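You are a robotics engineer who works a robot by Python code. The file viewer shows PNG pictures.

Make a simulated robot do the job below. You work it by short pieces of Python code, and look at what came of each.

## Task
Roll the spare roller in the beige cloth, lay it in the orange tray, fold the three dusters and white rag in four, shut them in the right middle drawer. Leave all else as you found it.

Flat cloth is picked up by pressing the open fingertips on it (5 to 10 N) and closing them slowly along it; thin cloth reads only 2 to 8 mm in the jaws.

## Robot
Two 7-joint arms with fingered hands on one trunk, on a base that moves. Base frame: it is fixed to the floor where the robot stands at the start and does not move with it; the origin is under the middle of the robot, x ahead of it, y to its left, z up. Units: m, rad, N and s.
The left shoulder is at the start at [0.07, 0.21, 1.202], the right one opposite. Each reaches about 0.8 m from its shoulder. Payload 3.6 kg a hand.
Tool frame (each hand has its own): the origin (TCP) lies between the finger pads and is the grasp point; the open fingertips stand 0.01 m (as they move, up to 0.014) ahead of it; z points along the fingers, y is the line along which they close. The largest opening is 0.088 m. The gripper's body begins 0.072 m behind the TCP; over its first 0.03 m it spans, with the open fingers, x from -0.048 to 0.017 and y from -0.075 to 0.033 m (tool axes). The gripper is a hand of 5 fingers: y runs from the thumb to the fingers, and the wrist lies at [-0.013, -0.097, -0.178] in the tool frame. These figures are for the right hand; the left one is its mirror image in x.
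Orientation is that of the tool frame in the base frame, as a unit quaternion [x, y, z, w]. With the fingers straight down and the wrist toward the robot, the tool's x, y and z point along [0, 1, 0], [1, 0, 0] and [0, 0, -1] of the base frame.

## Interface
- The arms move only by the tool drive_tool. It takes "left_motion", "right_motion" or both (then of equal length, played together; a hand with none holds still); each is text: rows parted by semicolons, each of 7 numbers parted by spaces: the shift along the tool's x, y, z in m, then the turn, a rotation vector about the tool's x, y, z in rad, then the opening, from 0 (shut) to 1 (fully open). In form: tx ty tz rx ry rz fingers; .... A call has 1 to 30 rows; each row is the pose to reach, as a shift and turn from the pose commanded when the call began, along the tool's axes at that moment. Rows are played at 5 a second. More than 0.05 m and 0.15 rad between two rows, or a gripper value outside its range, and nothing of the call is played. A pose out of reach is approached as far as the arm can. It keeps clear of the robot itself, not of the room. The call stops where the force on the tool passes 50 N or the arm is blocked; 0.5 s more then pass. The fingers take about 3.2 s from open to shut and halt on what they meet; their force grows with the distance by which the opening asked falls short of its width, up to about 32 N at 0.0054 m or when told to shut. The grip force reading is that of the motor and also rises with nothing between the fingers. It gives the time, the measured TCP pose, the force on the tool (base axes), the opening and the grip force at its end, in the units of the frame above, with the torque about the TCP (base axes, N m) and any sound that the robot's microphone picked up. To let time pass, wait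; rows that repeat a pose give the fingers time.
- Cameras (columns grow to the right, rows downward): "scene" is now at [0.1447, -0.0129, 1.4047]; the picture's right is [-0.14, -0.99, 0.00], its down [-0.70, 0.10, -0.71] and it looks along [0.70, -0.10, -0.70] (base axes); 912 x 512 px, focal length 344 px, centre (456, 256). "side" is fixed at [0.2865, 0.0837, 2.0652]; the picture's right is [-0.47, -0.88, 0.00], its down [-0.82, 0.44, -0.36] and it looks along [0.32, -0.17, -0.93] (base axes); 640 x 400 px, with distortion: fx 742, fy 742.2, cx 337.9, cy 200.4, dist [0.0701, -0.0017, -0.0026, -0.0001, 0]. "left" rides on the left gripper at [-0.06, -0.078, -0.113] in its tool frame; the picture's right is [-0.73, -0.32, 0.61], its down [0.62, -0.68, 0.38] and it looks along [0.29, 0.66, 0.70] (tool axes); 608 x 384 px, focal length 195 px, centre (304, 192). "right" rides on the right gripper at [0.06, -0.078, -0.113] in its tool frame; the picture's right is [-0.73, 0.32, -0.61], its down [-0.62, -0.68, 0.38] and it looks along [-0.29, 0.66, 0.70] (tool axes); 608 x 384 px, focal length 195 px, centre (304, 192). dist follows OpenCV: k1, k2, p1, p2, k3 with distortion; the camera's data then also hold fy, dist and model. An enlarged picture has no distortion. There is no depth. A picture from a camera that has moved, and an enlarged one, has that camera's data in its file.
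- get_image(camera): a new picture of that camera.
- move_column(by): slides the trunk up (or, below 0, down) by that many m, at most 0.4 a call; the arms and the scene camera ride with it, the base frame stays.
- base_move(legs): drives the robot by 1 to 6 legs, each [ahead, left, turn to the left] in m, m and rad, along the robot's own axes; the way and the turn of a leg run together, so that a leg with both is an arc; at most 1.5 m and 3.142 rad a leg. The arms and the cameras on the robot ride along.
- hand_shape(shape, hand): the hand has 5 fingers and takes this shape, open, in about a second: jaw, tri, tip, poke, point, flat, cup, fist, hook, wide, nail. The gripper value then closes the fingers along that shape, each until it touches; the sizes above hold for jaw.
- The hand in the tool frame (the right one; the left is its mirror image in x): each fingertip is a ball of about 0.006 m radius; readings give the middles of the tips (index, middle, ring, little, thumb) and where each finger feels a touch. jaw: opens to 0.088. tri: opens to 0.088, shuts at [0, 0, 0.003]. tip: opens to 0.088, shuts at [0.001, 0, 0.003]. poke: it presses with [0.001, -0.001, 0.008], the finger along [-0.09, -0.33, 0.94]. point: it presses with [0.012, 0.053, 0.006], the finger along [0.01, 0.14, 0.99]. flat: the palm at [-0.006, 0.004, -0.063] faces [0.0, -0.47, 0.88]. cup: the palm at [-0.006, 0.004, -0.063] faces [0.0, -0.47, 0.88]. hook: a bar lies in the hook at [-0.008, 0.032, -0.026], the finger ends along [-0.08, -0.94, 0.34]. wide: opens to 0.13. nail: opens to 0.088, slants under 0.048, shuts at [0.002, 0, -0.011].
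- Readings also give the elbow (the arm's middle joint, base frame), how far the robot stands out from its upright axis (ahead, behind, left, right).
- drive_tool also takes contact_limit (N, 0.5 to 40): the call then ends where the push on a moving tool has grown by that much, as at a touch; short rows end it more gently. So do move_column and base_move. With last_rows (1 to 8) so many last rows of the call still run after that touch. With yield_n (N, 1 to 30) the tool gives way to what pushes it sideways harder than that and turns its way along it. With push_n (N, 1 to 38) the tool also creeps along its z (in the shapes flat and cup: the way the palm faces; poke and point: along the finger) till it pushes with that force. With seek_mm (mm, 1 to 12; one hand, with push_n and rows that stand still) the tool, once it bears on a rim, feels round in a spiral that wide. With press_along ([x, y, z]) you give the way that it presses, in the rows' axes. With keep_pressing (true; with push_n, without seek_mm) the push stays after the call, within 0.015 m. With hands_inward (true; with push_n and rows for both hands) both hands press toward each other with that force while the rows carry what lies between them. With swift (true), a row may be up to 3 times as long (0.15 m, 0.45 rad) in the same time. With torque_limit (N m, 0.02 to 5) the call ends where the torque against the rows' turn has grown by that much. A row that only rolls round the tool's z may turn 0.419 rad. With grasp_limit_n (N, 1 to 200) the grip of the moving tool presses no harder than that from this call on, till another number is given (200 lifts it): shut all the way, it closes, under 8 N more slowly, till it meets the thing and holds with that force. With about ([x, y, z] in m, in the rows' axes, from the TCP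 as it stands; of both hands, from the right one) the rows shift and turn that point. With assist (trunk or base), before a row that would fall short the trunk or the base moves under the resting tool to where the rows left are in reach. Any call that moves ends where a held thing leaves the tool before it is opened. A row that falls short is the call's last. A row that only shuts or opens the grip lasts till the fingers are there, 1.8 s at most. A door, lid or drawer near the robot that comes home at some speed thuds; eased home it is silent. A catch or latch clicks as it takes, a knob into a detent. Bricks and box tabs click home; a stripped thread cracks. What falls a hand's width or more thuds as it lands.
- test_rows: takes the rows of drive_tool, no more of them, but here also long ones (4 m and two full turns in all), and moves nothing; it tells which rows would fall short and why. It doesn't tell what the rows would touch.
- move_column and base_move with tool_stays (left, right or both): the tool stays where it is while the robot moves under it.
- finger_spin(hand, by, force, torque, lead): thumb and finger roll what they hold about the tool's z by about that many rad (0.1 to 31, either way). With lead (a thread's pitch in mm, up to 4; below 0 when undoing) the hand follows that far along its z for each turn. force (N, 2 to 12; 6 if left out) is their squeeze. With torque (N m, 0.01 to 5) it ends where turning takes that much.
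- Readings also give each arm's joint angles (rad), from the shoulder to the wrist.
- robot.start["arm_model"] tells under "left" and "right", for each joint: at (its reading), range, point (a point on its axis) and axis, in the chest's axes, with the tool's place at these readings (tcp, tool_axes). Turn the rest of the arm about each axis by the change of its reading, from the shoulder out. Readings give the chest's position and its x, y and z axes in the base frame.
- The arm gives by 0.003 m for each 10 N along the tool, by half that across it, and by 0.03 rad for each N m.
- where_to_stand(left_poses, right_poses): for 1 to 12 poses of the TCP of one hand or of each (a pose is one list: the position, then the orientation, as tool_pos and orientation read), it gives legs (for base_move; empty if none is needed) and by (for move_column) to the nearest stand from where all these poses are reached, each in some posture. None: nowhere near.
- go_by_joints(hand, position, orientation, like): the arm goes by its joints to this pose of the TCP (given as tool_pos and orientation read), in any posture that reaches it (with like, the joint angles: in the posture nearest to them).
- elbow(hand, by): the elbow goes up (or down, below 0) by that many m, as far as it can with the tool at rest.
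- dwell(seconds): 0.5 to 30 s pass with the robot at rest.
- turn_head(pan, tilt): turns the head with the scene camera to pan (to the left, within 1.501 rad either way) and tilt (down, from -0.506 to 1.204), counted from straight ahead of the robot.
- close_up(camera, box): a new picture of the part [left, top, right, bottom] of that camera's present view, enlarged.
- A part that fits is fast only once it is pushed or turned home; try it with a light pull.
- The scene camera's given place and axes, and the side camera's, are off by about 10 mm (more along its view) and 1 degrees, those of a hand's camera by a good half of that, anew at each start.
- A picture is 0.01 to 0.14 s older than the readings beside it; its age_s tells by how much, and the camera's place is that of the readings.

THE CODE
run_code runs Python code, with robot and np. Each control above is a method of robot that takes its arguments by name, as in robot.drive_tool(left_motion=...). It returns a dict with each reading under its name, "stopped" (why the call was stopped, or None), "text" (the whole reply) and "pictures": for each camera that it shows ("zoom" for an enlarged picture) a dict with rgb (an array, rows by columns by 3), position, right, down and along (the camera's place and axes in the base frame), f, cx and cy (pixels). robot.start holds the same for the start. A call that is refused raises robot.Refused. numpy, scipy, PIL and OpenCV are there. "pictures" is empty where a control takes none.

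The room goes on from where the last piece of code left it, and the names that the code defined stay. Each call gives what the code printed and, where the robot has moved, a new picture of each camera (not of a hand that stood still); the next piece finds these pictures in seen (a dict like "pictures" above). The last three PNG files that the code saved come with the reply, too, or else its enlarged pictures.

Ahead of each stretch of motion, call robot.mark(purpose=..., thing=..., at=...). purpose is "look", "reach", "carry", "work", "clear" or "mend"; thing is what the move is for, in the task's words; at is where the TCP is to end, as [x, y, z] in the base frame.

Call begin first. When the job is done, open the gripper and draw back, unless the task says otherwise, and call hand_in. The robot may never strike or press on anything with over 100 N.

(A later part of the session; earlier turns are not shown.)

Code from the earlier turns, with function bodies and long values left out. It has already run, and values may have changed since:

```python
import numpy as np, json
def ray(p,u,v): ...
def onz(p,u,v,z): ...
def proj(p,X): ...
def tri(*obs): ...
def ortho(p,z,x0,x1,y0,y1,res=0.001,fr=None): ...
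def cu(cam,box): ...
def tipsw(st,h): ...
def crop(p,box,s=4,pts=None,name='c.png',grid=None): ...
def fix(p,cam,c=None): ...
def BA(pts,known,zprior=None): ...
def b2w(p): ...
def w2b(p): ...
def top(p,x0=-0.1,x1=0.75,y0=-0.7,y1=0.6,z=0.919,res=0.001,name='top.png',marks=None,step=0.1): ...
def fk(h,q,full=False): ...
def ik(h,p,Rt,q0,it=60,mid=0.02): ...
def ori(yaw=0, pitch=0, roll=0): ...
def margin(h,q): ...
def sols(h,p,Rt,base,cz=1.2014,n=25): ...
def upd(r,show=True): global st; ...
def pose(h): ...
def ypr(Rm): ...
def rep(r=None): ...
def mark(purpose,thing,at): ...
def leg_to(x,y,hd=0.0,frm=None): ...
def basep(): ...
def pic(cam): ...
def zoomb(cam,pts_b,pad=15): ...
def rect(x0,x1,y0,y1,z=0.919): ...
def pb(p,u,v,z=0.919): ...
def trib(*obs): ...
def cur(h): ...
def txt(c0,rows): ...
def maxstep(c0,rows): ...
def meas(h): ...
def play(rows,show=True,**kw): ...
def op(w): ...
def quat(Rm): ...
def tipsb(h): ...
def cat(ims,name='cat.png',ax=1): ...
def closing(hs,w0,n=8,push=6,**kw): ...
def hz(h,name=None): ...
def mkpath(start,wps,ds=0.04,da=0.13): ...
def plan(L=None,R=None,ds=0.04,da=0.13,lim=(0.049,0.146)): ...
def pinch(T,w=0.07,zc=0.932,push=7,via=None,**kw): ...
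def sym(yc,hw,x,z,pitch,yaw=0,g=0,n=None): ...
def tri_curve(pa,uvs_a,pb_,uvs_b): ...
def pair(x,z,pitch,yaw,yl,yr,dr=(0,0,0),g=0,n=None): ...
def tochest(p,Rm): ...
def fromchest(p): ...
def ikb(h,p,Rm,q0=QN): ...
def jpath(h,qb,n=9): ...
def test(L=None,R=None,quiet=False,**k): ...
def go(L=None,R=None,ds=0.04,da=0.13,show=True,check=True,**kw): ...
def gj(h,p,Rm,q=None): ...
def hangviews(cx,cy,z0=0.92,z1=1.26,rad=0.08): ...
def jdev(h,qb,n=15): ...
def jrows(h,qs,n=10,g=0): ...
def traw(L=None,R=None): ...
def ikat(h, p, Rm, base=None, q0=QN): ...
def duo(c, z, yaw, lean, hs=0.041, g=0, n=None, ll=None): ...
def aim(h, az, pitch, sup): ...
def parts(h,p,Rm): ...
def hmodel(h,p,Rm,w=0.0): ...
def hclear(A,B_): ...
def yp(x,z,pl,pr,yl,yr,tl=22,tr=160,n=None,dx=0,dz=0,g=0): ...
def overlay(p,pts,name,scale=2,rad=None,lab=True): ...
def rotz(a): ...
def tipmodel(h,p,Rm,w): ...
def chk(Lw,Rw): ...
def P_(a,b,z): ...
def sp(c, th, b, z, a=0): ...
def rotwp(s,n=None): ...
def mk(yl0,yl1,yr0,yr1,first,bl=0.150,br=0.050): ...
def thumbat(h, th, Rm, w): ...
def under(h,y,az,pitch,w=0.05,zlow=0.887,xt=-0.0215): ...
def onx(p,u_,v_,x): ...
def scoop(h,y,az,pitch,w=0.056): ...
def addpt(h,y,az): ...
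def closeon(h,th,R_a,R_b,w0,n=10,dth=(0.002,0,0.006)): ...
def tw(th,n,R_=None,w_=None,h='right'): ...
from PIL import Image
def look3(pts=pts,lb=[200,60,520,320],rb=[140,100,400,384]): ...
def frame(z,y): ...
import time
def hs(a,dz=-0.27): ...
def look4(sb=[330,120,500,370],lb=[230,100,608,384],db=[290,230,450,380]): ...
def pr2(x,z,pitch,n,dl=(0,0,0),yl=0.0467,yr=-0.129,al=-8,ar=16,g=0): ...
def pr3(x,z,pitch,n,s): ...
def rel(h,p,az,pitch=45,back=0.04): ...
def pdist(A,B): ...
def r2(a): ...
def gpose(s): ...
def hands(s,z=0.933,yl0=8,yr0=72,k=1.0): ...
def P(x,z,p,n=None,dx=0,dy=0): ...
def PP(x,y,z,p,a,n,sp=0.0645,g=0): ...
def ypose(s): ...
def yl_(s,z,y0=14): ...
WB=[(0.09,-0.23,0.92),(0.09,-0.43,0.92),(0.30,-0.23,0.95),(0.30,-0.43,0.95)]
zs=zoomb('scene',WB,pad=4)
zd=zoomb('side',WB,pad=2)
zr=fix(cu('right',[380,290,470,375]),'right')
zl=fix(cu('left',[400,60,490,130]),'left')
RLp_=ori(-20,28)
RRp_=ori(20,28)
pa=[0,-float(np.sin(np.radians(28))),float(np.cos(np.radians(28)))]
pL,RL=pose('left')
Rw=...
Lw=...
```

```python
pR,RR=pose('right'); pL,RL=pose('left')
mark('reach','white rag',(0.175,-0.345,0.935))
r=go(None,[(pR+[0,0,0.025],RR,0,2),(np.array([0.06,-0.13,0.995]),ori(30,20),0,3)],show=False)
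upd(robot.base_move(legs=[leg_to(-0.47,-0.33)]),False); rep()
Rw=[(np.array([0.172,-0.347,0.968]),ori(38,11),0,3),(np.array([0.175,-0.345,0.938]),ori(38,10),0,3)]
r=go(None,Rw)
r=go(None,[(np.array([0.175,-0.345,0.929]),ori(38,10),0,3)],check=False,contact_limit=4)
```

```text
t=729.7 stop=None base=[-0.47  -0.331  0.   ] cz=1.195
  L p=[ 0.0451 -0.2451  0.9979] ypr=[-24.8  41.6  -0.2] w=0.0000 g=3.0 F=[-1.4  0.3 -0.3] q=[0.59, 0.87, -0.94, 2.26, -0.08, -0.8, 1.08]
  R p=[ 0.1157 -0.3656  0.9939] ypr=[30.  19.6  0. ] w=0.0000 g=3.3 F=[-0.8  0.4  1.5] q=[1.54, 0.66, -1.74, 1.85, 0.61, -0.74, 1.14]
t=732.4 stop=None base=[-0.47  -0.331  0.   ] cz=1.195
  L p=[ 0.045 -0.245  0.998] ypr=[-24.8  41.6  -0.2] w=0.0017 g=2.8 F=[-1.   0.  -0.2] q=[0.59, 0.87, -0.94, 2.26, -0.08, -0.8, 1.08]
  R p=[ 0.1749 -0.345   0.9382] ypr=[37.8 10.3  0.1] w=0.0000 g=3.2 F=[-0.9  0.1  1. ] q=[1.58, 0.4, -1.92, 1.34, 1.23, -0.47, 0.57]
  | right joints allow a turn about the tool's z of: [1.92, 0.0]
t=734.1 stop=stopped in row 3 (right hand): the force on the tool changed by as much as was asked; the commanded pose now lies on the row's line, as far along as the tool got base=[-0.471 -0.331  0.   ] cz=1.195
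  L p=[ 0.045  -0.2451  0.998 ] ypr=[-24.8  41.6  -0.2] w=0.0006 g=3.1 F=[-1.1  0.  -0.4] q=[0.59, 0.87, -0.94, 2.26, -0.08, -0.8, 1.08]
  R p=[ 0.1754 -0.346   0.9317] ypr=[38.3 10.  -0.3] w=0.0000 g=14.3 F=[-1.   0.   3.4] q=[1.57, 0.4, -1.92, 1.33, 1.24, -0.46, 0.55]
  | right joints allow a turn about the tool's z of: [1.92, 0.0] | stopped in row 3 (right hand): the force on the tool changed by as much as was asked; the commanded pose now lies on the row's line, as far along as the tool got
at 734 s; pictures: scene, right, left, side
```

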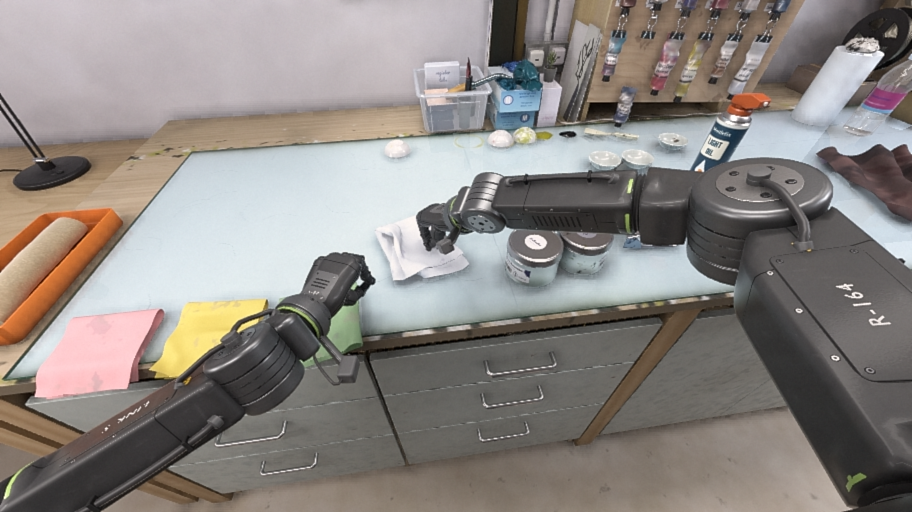

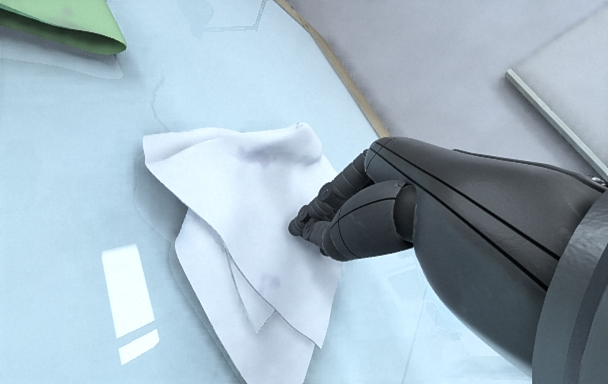

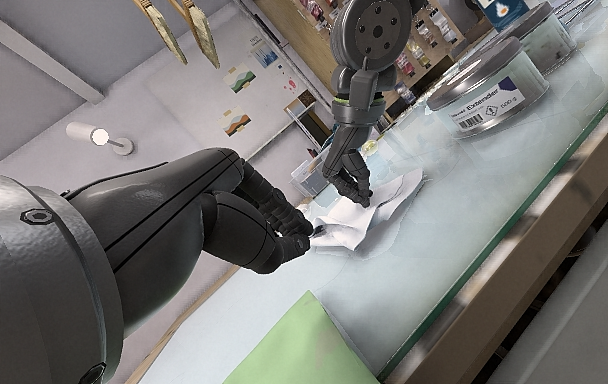

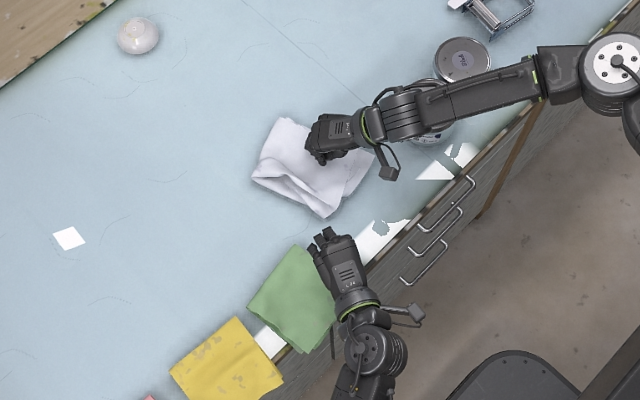

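```python
Rw=[(np.array([0.172,-0.346,0.9306]),ori(36,10),0,1),(np.array([0.14,-0.351,0.9306]),ori(25,10),0,3),(np.array([0.10,-0.356,0.9306]),ori(18,10),0,3),(np.array([0.062,-0.359,0.9306]),ori(18,10),0,3)]
Lw=[(np.array([0.04,-0.245,0.998]),ori(-25,43),0,1),(np.array([0.0,-0.245,0.995]),ori(-25,50),op(0.02),3),(np.array([-0.04,-0.25,0.99]),ori(-25,55),op(0.04),3),(np.array([-0.06,-0.26,0.975]),ori(-25,58),op(0.056),3)]
print(test(Lw,Rw),chk(Lw,Rw))
mark('work','white rag',Rw[-1][0])
r=go(Lw,Rw)
WB=[(-0.04,-0.24,0.9),(-0.04,-0.43,0.9),(0.18,-0.24,0.94),(0.18,-0.43,0.94)]
zs,zl,zr,zd=look3(WB,lb=[290,130,490,300],rb=[110,100,380,384])
```

```text
10 rows: every row is in reach
True (10, np.float64(0.163), np.float64(0.188), np.float64(0.046), 9)
t=739.0 stop=None base=[-0.471 -0.331  0.   ] cz=1.196
  L p=[-0.0603 -0.2603  0.9748] ypr=[-24.8  57.8   0.1] w=0.0552 g=0.1 F=[-1.3  1.1 -0.4] q=[-0.03, 0.81, -0.8, 2.41, -1.0, -0.64, 1.42]
  R p=[ 0.0609 -0.3583  0.9316] ypr=[17.9 10.  -0. ] w=0.0000 g=13.6 F=[ 0.5 -0.5  6. ] q=[1.49, 0.56, -1.83, 1.94, 0.56, -1.06, 1.43]
  | left joints allow a turn about the tool's z of: [1.92, -1.571] | right joints allow a turn about the tool's z of: [2.269, -0.698]
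at 740 s; pictures: scene, right, left, side, a.png, b.png, c.png
```

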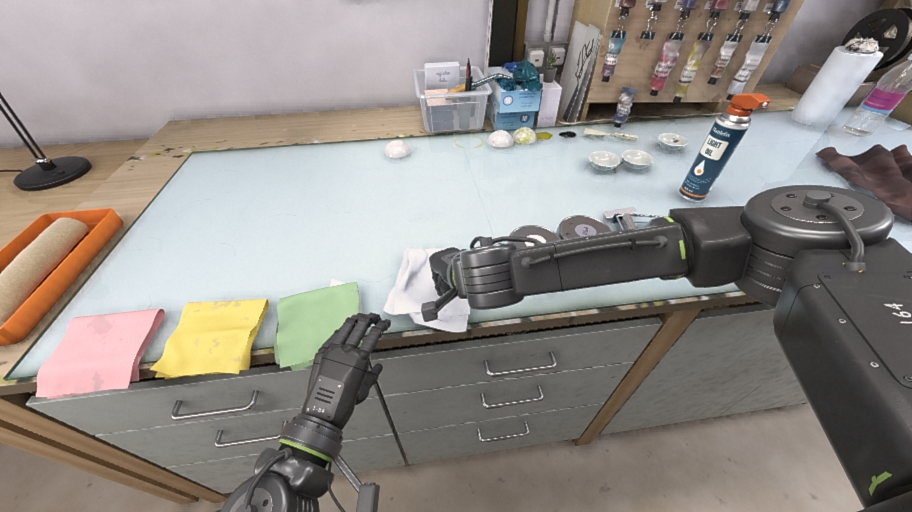

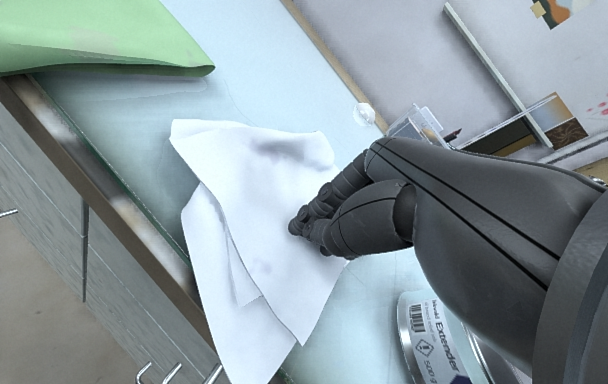

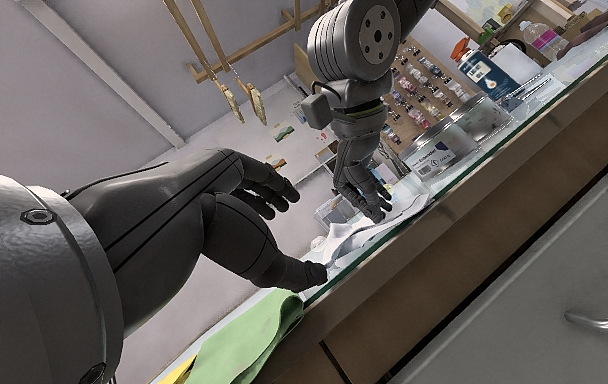

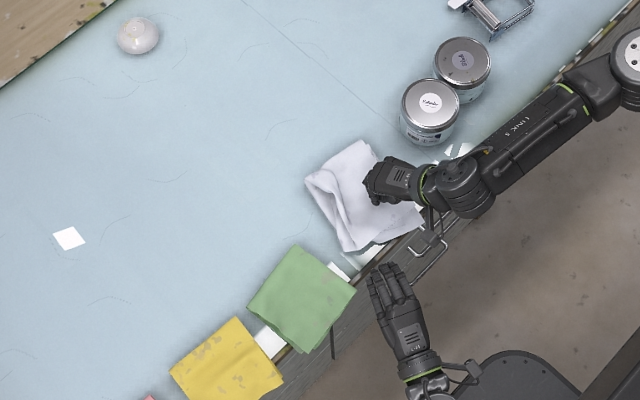

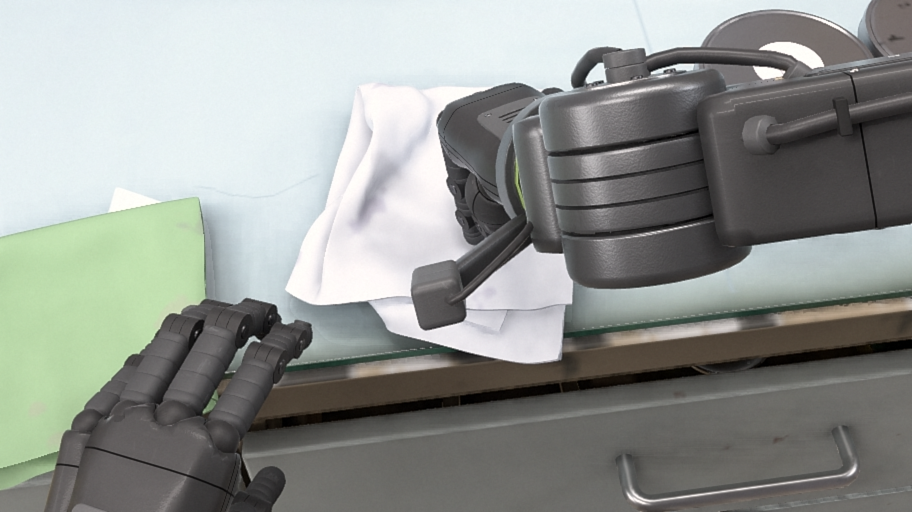

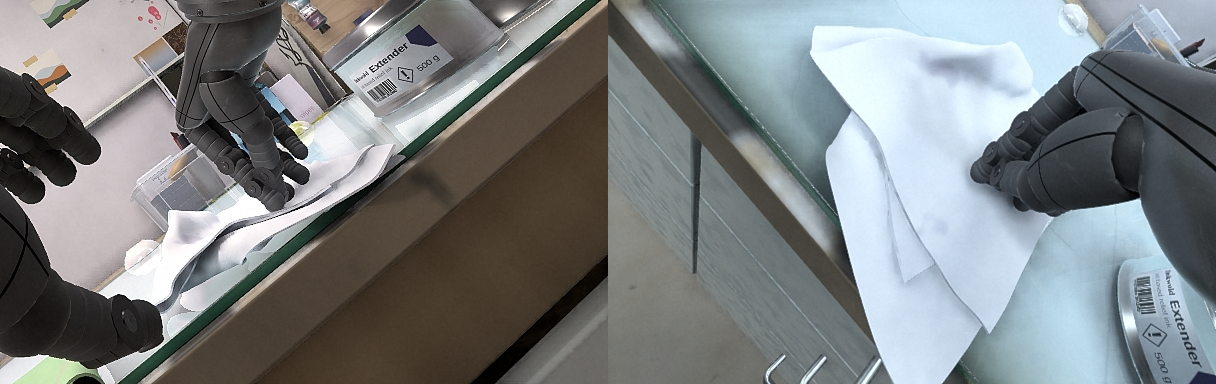

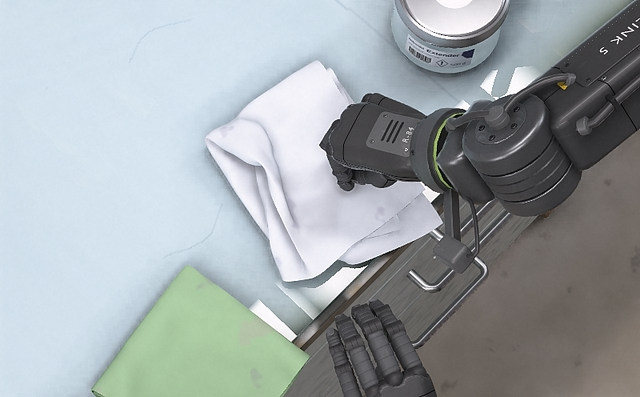

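```python
z1=fix(cu('left',[318,215,385,275]),'left'); z2=fix(cu('left',[370,180,440,240]),'left')
Image.fromarray(np.vstack([z1['rgb'],z2['rgb']])).save('a.png')
z3=fix(cu('right',[160,105,280,235]),'right'); z4=fix(cu('right',[190,220,350,384]),'right'); Image.fromarray(np.vstack([z3['rgb'],z4['rgb']])).save('b.png')
print('crease corner',trib((zs,286,289),(zd,284,281),(zr,205,27)))
print('c1',trib((zs,572,303),(zr,379,335)),'c3',trib((zs,499,333),(zr,297,283)),'c4',trib((zs,560,360),(zd,441,221)),'l4 corner',trib((zs,389,330),(zr,218,148)))
print('far',pb(zd,206,139,0.93).round(3),pb(zd,319,60,0.93).round(3))
```

```text
crease corner (array([ 0.0368, -0.2556,  0.9284]), [0.0009, 0.0006, 0.0012])
c1 (array([ 0.0097, -0.3968,  0.9254]), [0.0006, 0.0006]) c3 (array([ 0.0001, -0.3592,  0.9226]), [0.0002, 0.0002]) c4 (array([-0.0187, -0.3863,  0.9215]), [0.0, 0.0]) l4 corner (array([ 0.0061, -0.3057,  0.9285]), [0.0007, 0.0007])
far [ 0.172 -0.299  0.93 ] [ 0.155 -0.42   0.93 ]
at 743 s; pictures: a.png, b.png
```

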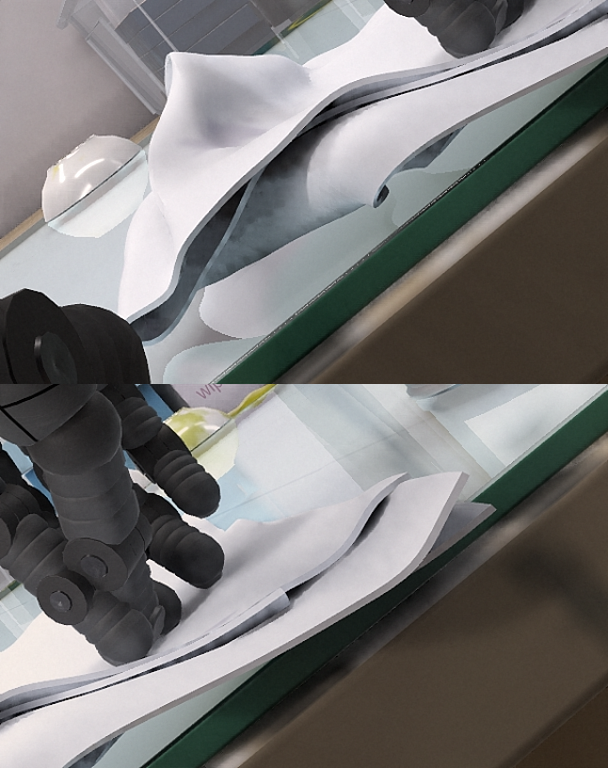

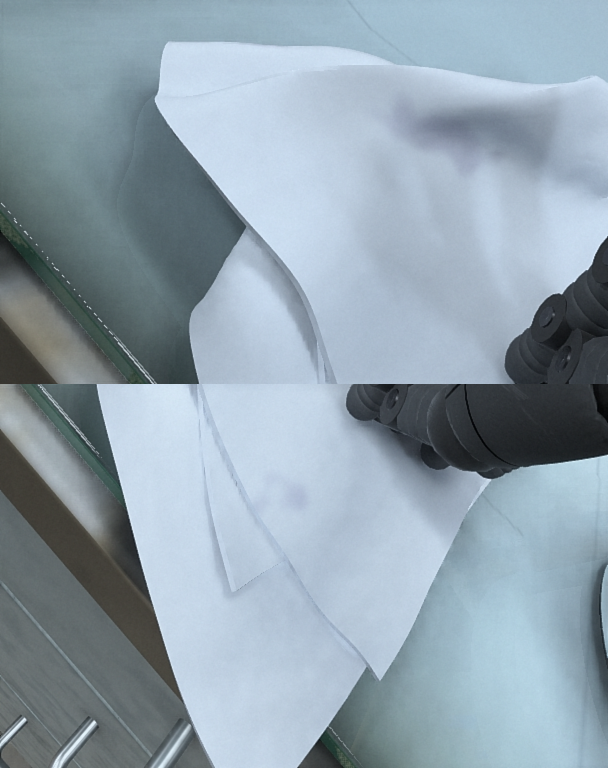

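```python
pR,RR=pose('right'); pL,RL=pose('left'); w=0.056
RRs=ori(12,58); Rp=thumbat('right',(-0.045,-0.382,0.888),RRs,w)
Rw=[(np.array([0.0485,-0.3583,0.9306]),RR,0,2),(np.array([0.046,-0.359,0.958]),ori(20,12),0,2),(np.array([0.005,-0.37,0.99]),ori(30,32),op(0.03),4),(np.array([-0.05,-0.378,0.975]),ori(22,52),op(0.052),4),(np.array([-0.065,-0.38,0.93]),RRs,op(w),3),(Rp,RRs,op(w),3)]
Lw=[(pL,RL,op(w),2),(pL+[0,0.003,0.003],RL,op(w),2),(np.array([-0.055,-0.245,0.985]),ori(-35,56),op(w),4),(np.array([-0.05,-0.24,0.99]),ori(-42,55),op(w),4),(np.array([-0.05,-0.24,0.99]),ori(-42,55),op(w),3),(np.array([-0.05,-0.24,0.99]),ori(-42,55),op(w),3)]
print(test(Lw,Rw),chk(Lw,Rw))
mark('reach','white rag corner',Rp)
r=go(Lw,Rw)
zs,zl,zr,zd=look3(WB,lb=[290,130,520,320],rb=[150,120,370,320])
```

```text
18 rows: every row is in reach
True (18, np.float64(0.136), np.float64(0.157), np.float64(0.043), 1)
t=749.1 stop=None base=[-0.472 -0.331  0.   ] cz=1.195
  L p=[-0.0495 -0.2397  0.9903] ypr=[-41.9  55.3  -0.1] w=0.0560 g=0.1 F=[-2.1  1.  -0.2] q=[0.05, 1.04, -0.65, 2.37, -0.86, -0.24, 1.64]
  R p=[-0.0286 -0.379   0.9172] ypr=[12.  57.7  0.1] w=0.0591 g=0.1 F=[-0.6  0.5  2.5] q=[0.53, 0.7, -1.51, 2.14, -1.11, -1.26, 1.69]
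  | left joints allow a turn about the tool's z of: [4.014, -0.698] | right joints allow a turn about the tool's z of: [1.396, -3.84]
at 749 s; pictures: scene, right, left, side, a.png, b.png, c.png
```

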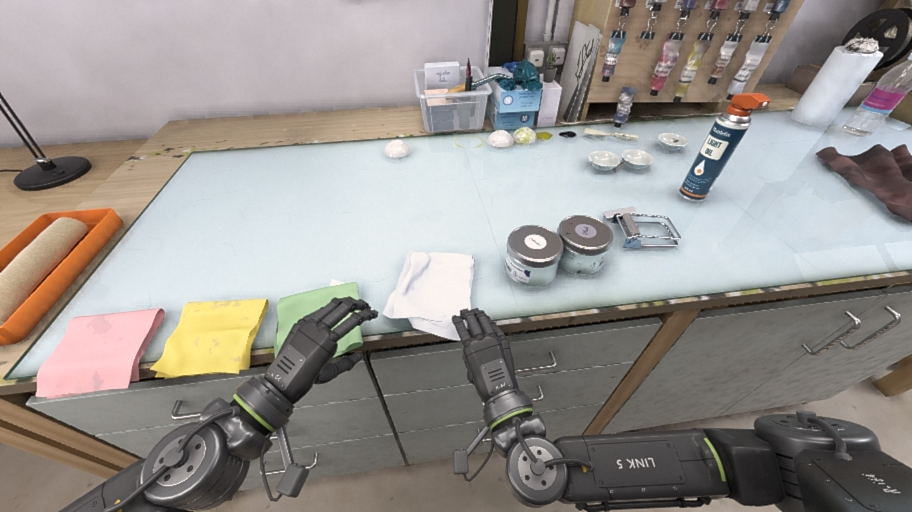

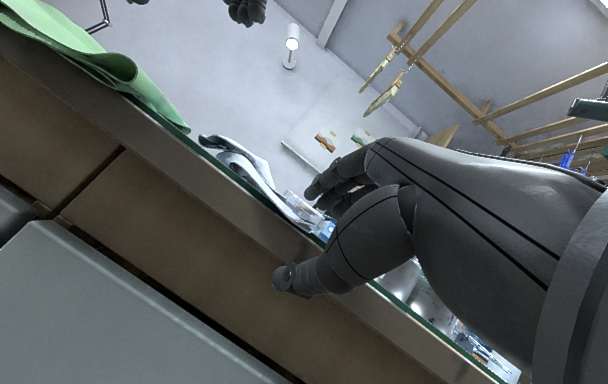

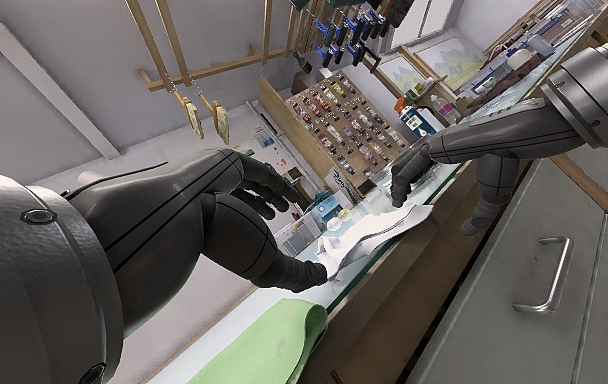

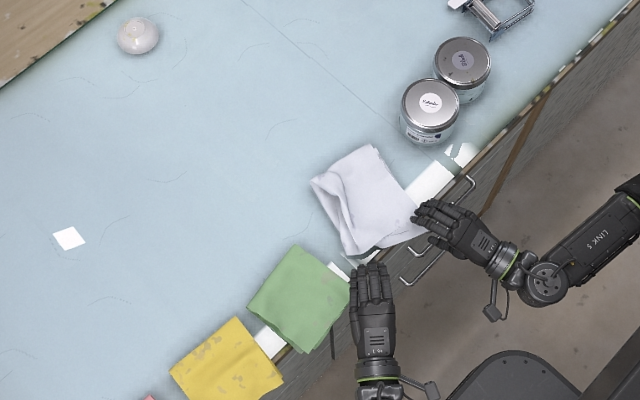

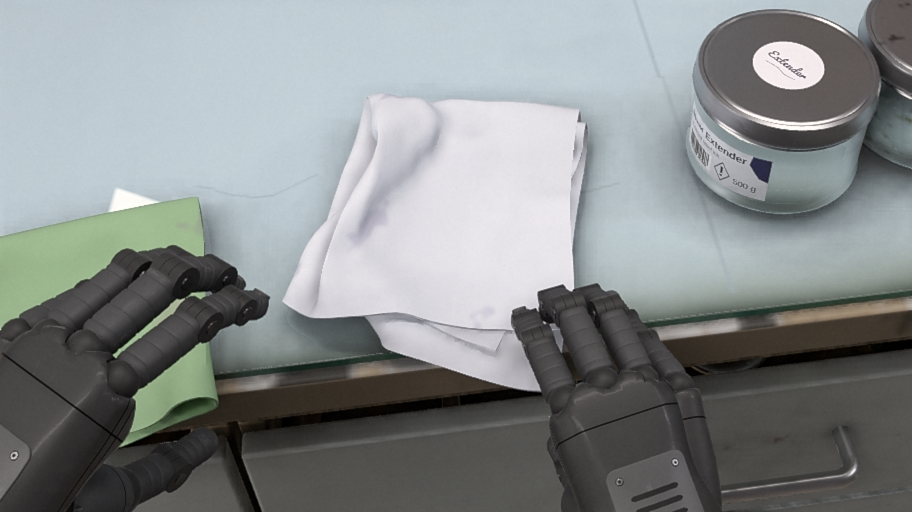

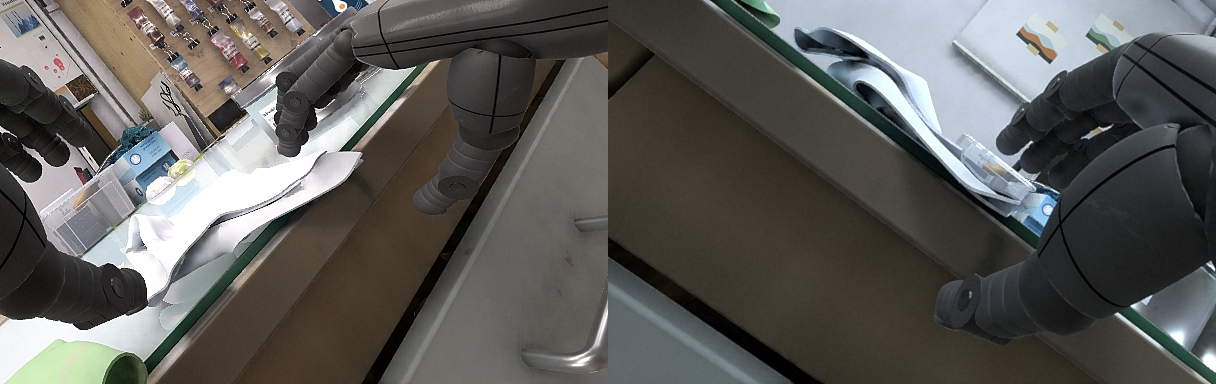

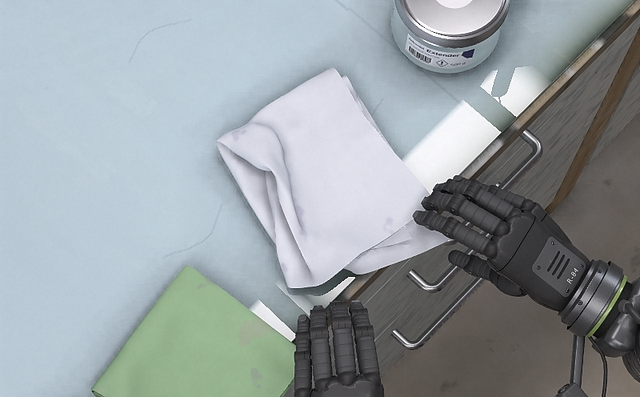

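```python
c3,e=trib((zl,362,153),(zr,413,203)); print(c3,e)
print('c2',trib((zs,497,351),(zl,304,182)),'c1',onx(zl,327,151,-0.003).round(4))
yt=c3[1]+0.011
TR=[(-0.0195,yt,0.893,3),(-0.0195,yt,0.910,2),(-0.019,yt,0.926,2),(-0.0155,yt,0.930,1)]
Rw=[(thumbat('right',t[:3],RRs,0.058),RRs,op(w),t[3]) for t in TR]
r=go(None,Rw)
zs,zl,zr,zd=look3(WB,lb=[340,150,500,280],rb=[200,180,360,320])
```

```text
[-0.0335 -0.3819  0.9232] [0.0014, 0.0014]
c2 (array([-0.0126, -0.3566,  0.9263]), [0.0, 0.0]) c1 [-0.003  -0.3951  0.9256]
t=751.2 stop=None base=[-0.471 -0.331  0.   ] cz=1.195
  L p=[-0.0494 -0.2397  0.9901] ypr=[-41.9  55.3  -0.1] w=0.0560 g=0.1 F=[-2.3  0.7 -0.5] q=[0.05, 1.04, -0.65, 2.37, -0.85, -0.25, 1.64]
  R p=[ 0.0014 -0.3668  0.9613] ypr=[12.2 58.1 -0. ] w=0.0591 g=0.1 F=[-0.6  0.5  2.2] q=[0.52, 0.65, -1.32, 2.19, -0.97, -1.17, 1.52]
  | right joints allow a turn about the tool's z of: [1.222, -3.665]
at 751 s; pictures: scene, right, side, a.png, b.png, c.png
```

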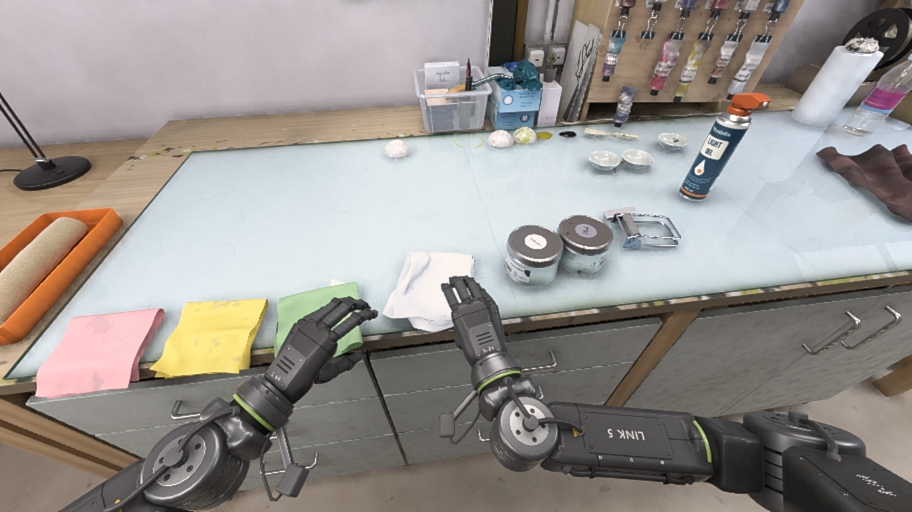

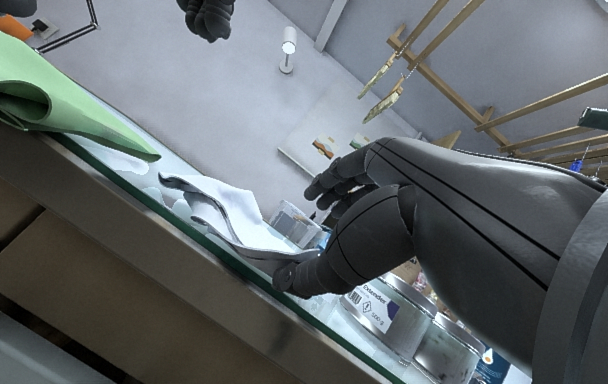

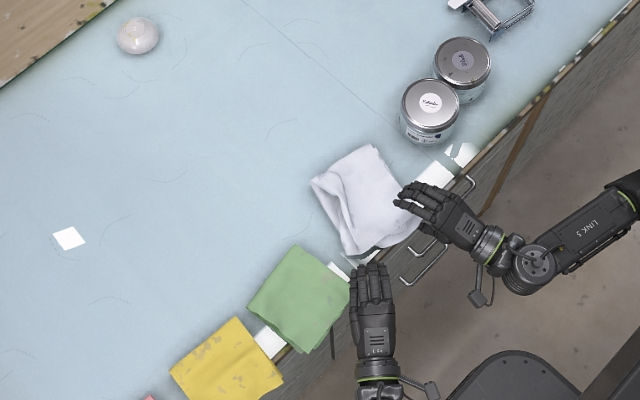

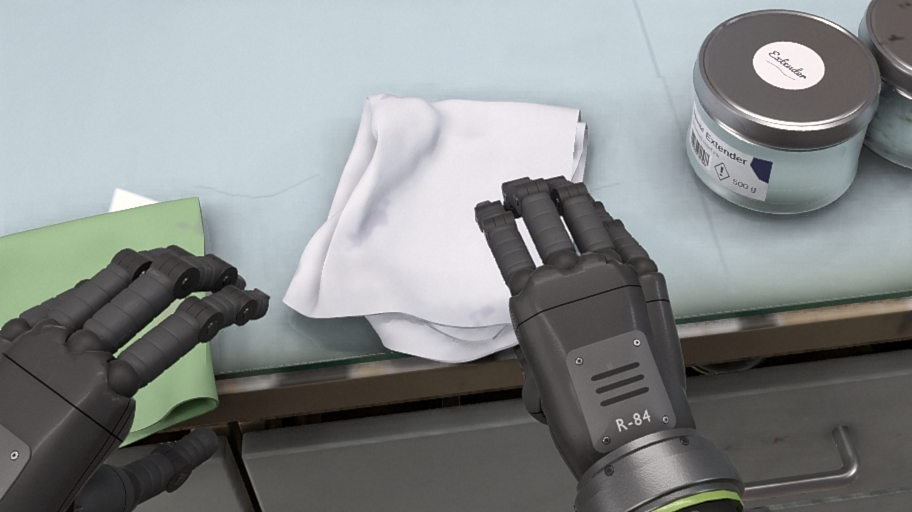

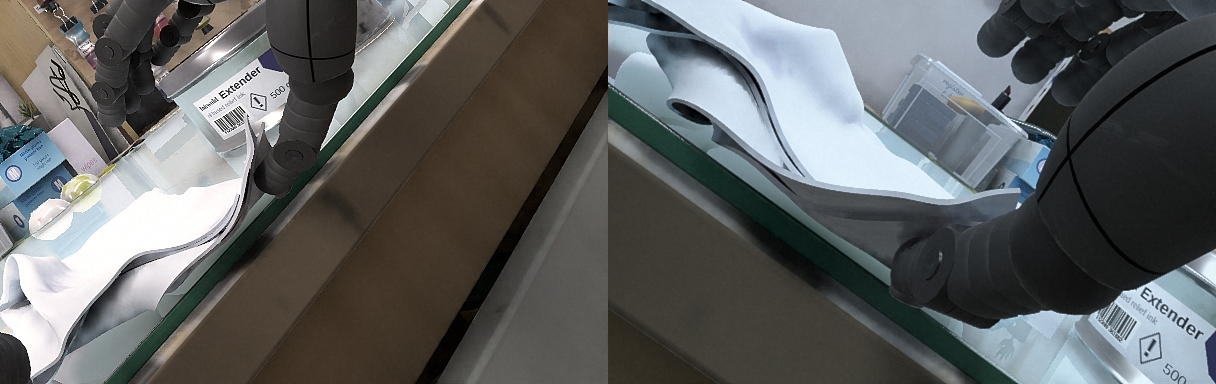

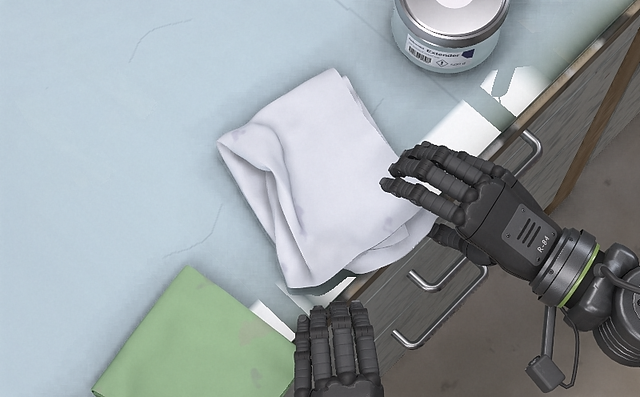

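```python
z1=fix(cu('left',[385,180,440,240]),'left'); z2=fix(cu('right',[250,230,330,290]),'right')
Image.fromarray(np.vstack([z1['rgb'],z2['rgb']])).save('a.png')
print('tipA',trib((zl,262,122),(zr,411,190)),'tipB',trib((zl,247,118),(zr,411,190)))
print(tri_curve(zr,[(200,178),(250,190),(300,196),(350,202),(390,195)],zl,[(168,292),(200,255),(228,232),(243,200),(250,165),(258,140),(262,122)]).round(4))
print(tipsb('right').round(4))
print('l1 edge',[onx(zs,u,v,x).round(4) for u,v,x in [(470,326,-0.001),(510,322,-0.001)]])
```

```text
tipA (array([-0.0266, -0.3725,  0.9541]), [0.0029, 0.0029]) tipB (array([-0.0185, -0.3758,  0.9558]), [0.0012, 0.0012])
[[-0.0237 -0.3382  0.9342  0.    ]
 [-0.0231 -0.3475  0.9378  0.    ]
 [-0.0232 -0.3563  0.9426  0.    ]
 [-0.0258 -0.3648  0.9477  0.    ]
 [-0.0285 -0.3697  0.9527  0.0009]]
[[ 0.0199 -0.3577  0.9874]
 [ 0.0234 -0.3713  0.9894]
 [ 0.0239 -0.386   0.9899]
 [ 0.0181 -0.3989  0.9959]
 [-0.0143 -0.3699  0.93  ]]
l1 edge [array([-0.001 , -0.3451,  0.9329]), array([-0.001 , -0.3645,  0.9322])]
at 751 s; pictures: a.png
```

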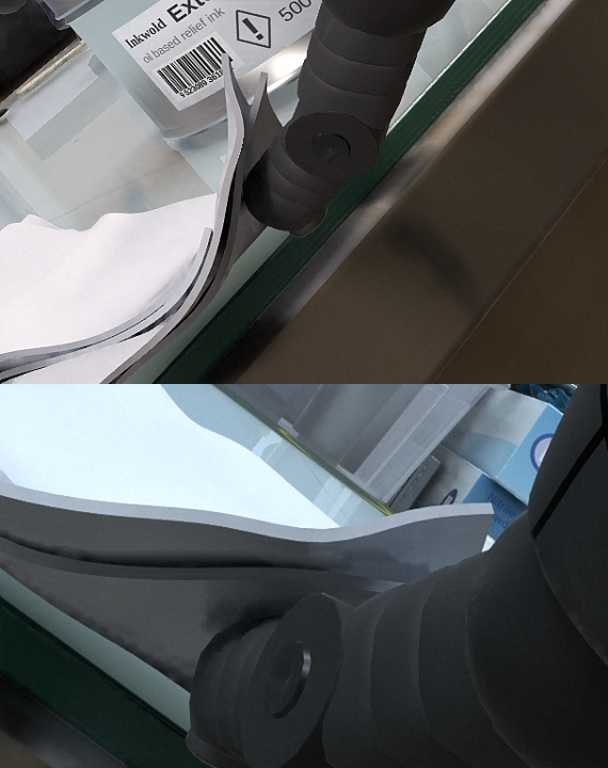

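```python
th=tipsb('right')[4]
Rw=[w_+(1,) for w_ in closeon('right',th,pose('right')[1],ori(16,42),0.058,n=10,dth=(-0.0015,-0.001,0.006))]
Rw.append(Rw[-1][:3]+(2,))
mark('work','white rag corner',Rw[-1][0])
r=go(None,Rw)
pR,RR=pose('right')
r=go(None,[(pR+[-0.004,0,0.012],RR,0,2),(pR+[0.0,0,0.035],ori(16,40),0,2)])
zs,zl,zr,zd=look3(WB,lb=[320,130,480,280],rb=[200,170,360,320])
```

```text
t=754.1 stop=None base=[-0.472 -0.331  0.   ] cz=1.195
  L p=[-0.0495 -0.2397  0.9902] ypr=[-41.9  55.3  -0.1] w=0.0560 g=0.1 F=[-2.   0.7 -0.1] q=[0.05, 1.04, -0.65, 2.37, -0.85, -0.25, 1.64]
  R p=[-0.0127 -0.3701  0.9418] ypr=[15.7 42.2  0.1] w=0.0000 g=14.0 F=[-0.4  0.8  2.6] q=[0.57, 0.7, -1.28, 2.29, -0.56, -1.18, 1.33]
  | left_mean force: [-2.23, -0.02, -0.21] | right_mean force: [-0.78, 0.39, 2.56] | right joints allow a turn about the tool's z of: [1.047, -1.92]
t=755.4 stop=None base=[-0.471 -0.331  0.   ] cz=1.195
  L p=[-0.0495 -0.2397  0.9902] ypr=[-41.9  55.3  -0.1] w=0.0560 g=0.1 F=[-2.3  0.5  0.1] q=[0.05, 1.04, -0.65, 2.37, -0.86, -0.24, 1.65]
  R p=[-0.013  -0.3698  0.9769] ypr=[15.8 39.9 -0. ] w=0.0000 g=13.6 F=[-1.   0.   1.8] q=[0.66, 0.7, -1.25, 2.38, -0.38, -1.28, 1.24]
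  | right joints allow a turn about the tool's z of: [0.873, -1.745]
at 755 s; pictures: scene, right, side, a.png, b.png, c.png
```

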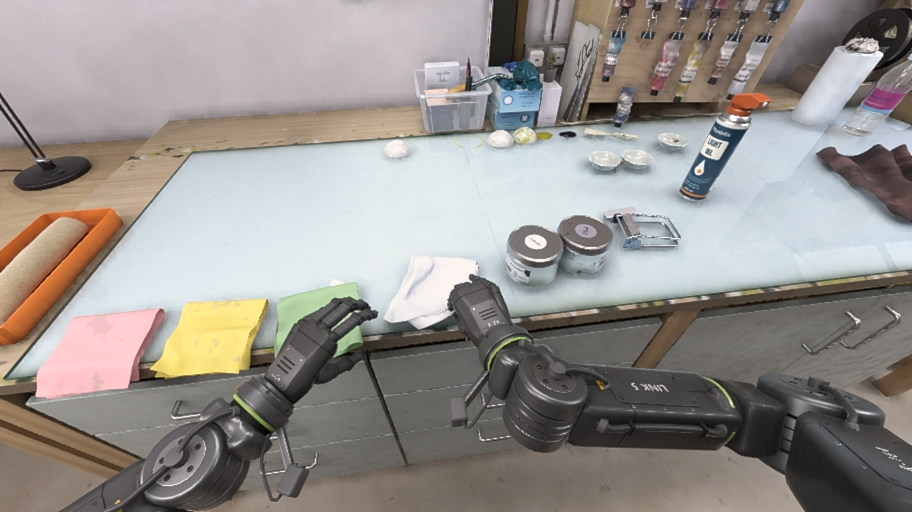

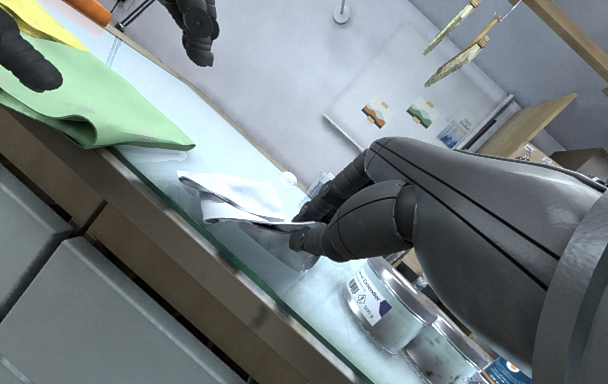

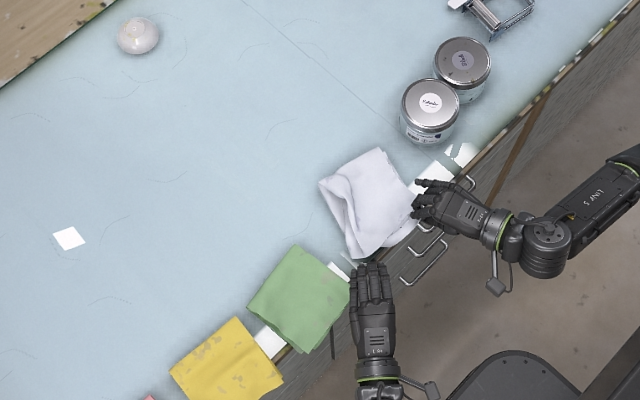

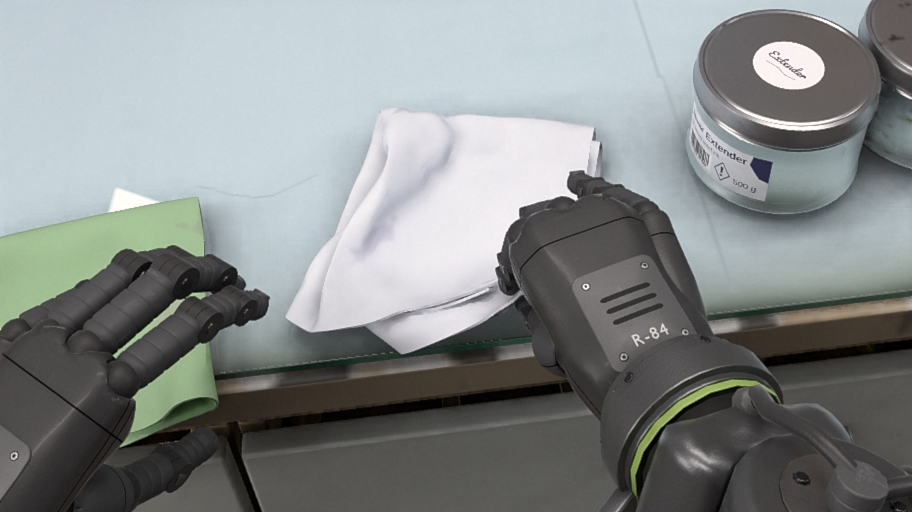

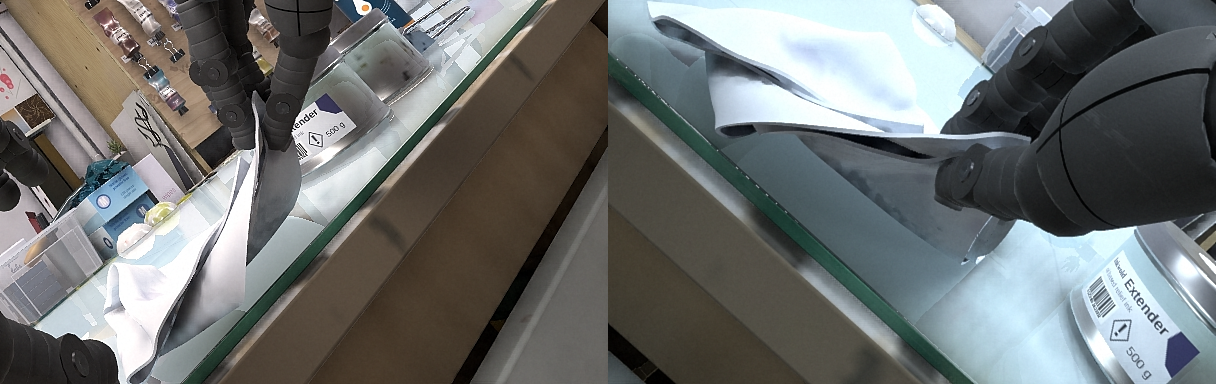

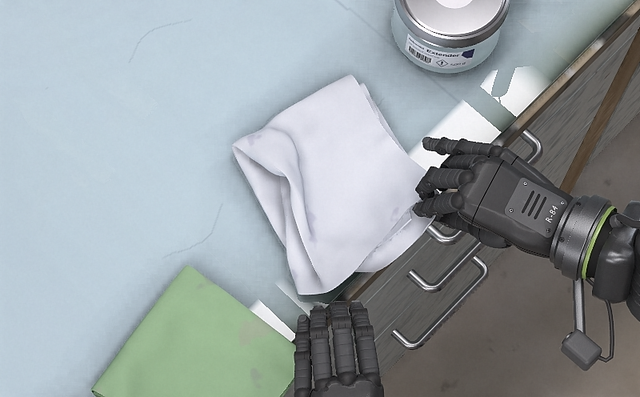

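```python
Rw=[(np.array([0.02,-0.365,1.04]),ori(16,37),0,3),(np.array([0.05,-0.36,1.15]),ori(18,33),0,4),(np.array([0.04,-0.36,1.285]),ori(20,30),0,5)]
pL,RL=pose('left')
Lw=[(np.array([-0.04,-0.235,1.01]),ori(-42,52),op(w),3),(np.array([-0.01,-0.22,1.08]),ori(-42,48),op(w),4),(np.array([0.01,-0.21,1.16]),ori(-42,45),op(w),5)]
print(test(Lw,Rw),chk(Lw,Rw))
mark('mend','white rag',Rw[-1][0])
r=go(Lw,Rw)
time.sleep(3)
zs,zl,pr,zd=look4(sb=[330,80,560,330],lb=[230,0,608,384],db=[280,120,460,300])
```

```text
12 rows: every row is in reach
True (12, np.float64(0.137), np.float64(0.198), np.float64(0.108), 2)
t=759.1 stop=None base=[-0.471 -0.331  0.   ] cz=1.195
  L p=[ 0.0093 -0.2108  1.1602] ypr=[-42.3  45.2   0.1] w=0.0560 g=0.1 F=[-1.8  0.2 -0.4] q=[1.39, 1.3, -1.29, 2.37, 0.7, -0.41, 0.92]
  R p=[ 0.0406 -0.3591  1.2851] ypr=[20.2 29.7  0.1] w=0.0000 g=14.1 F=[-0.8  0.1  1.3] q=[1.99, 0.66, -1.35, 2.04, 1.04, -1.29, 1.16]
  | left joints allow a turn about the tool's z of: [0.0, -1.047] | right joints allow a turn about the tool's z of: [1.92, -2.094]
at 762 s; pictures: scene, right, left, side, a.png, b.png, c.png
```

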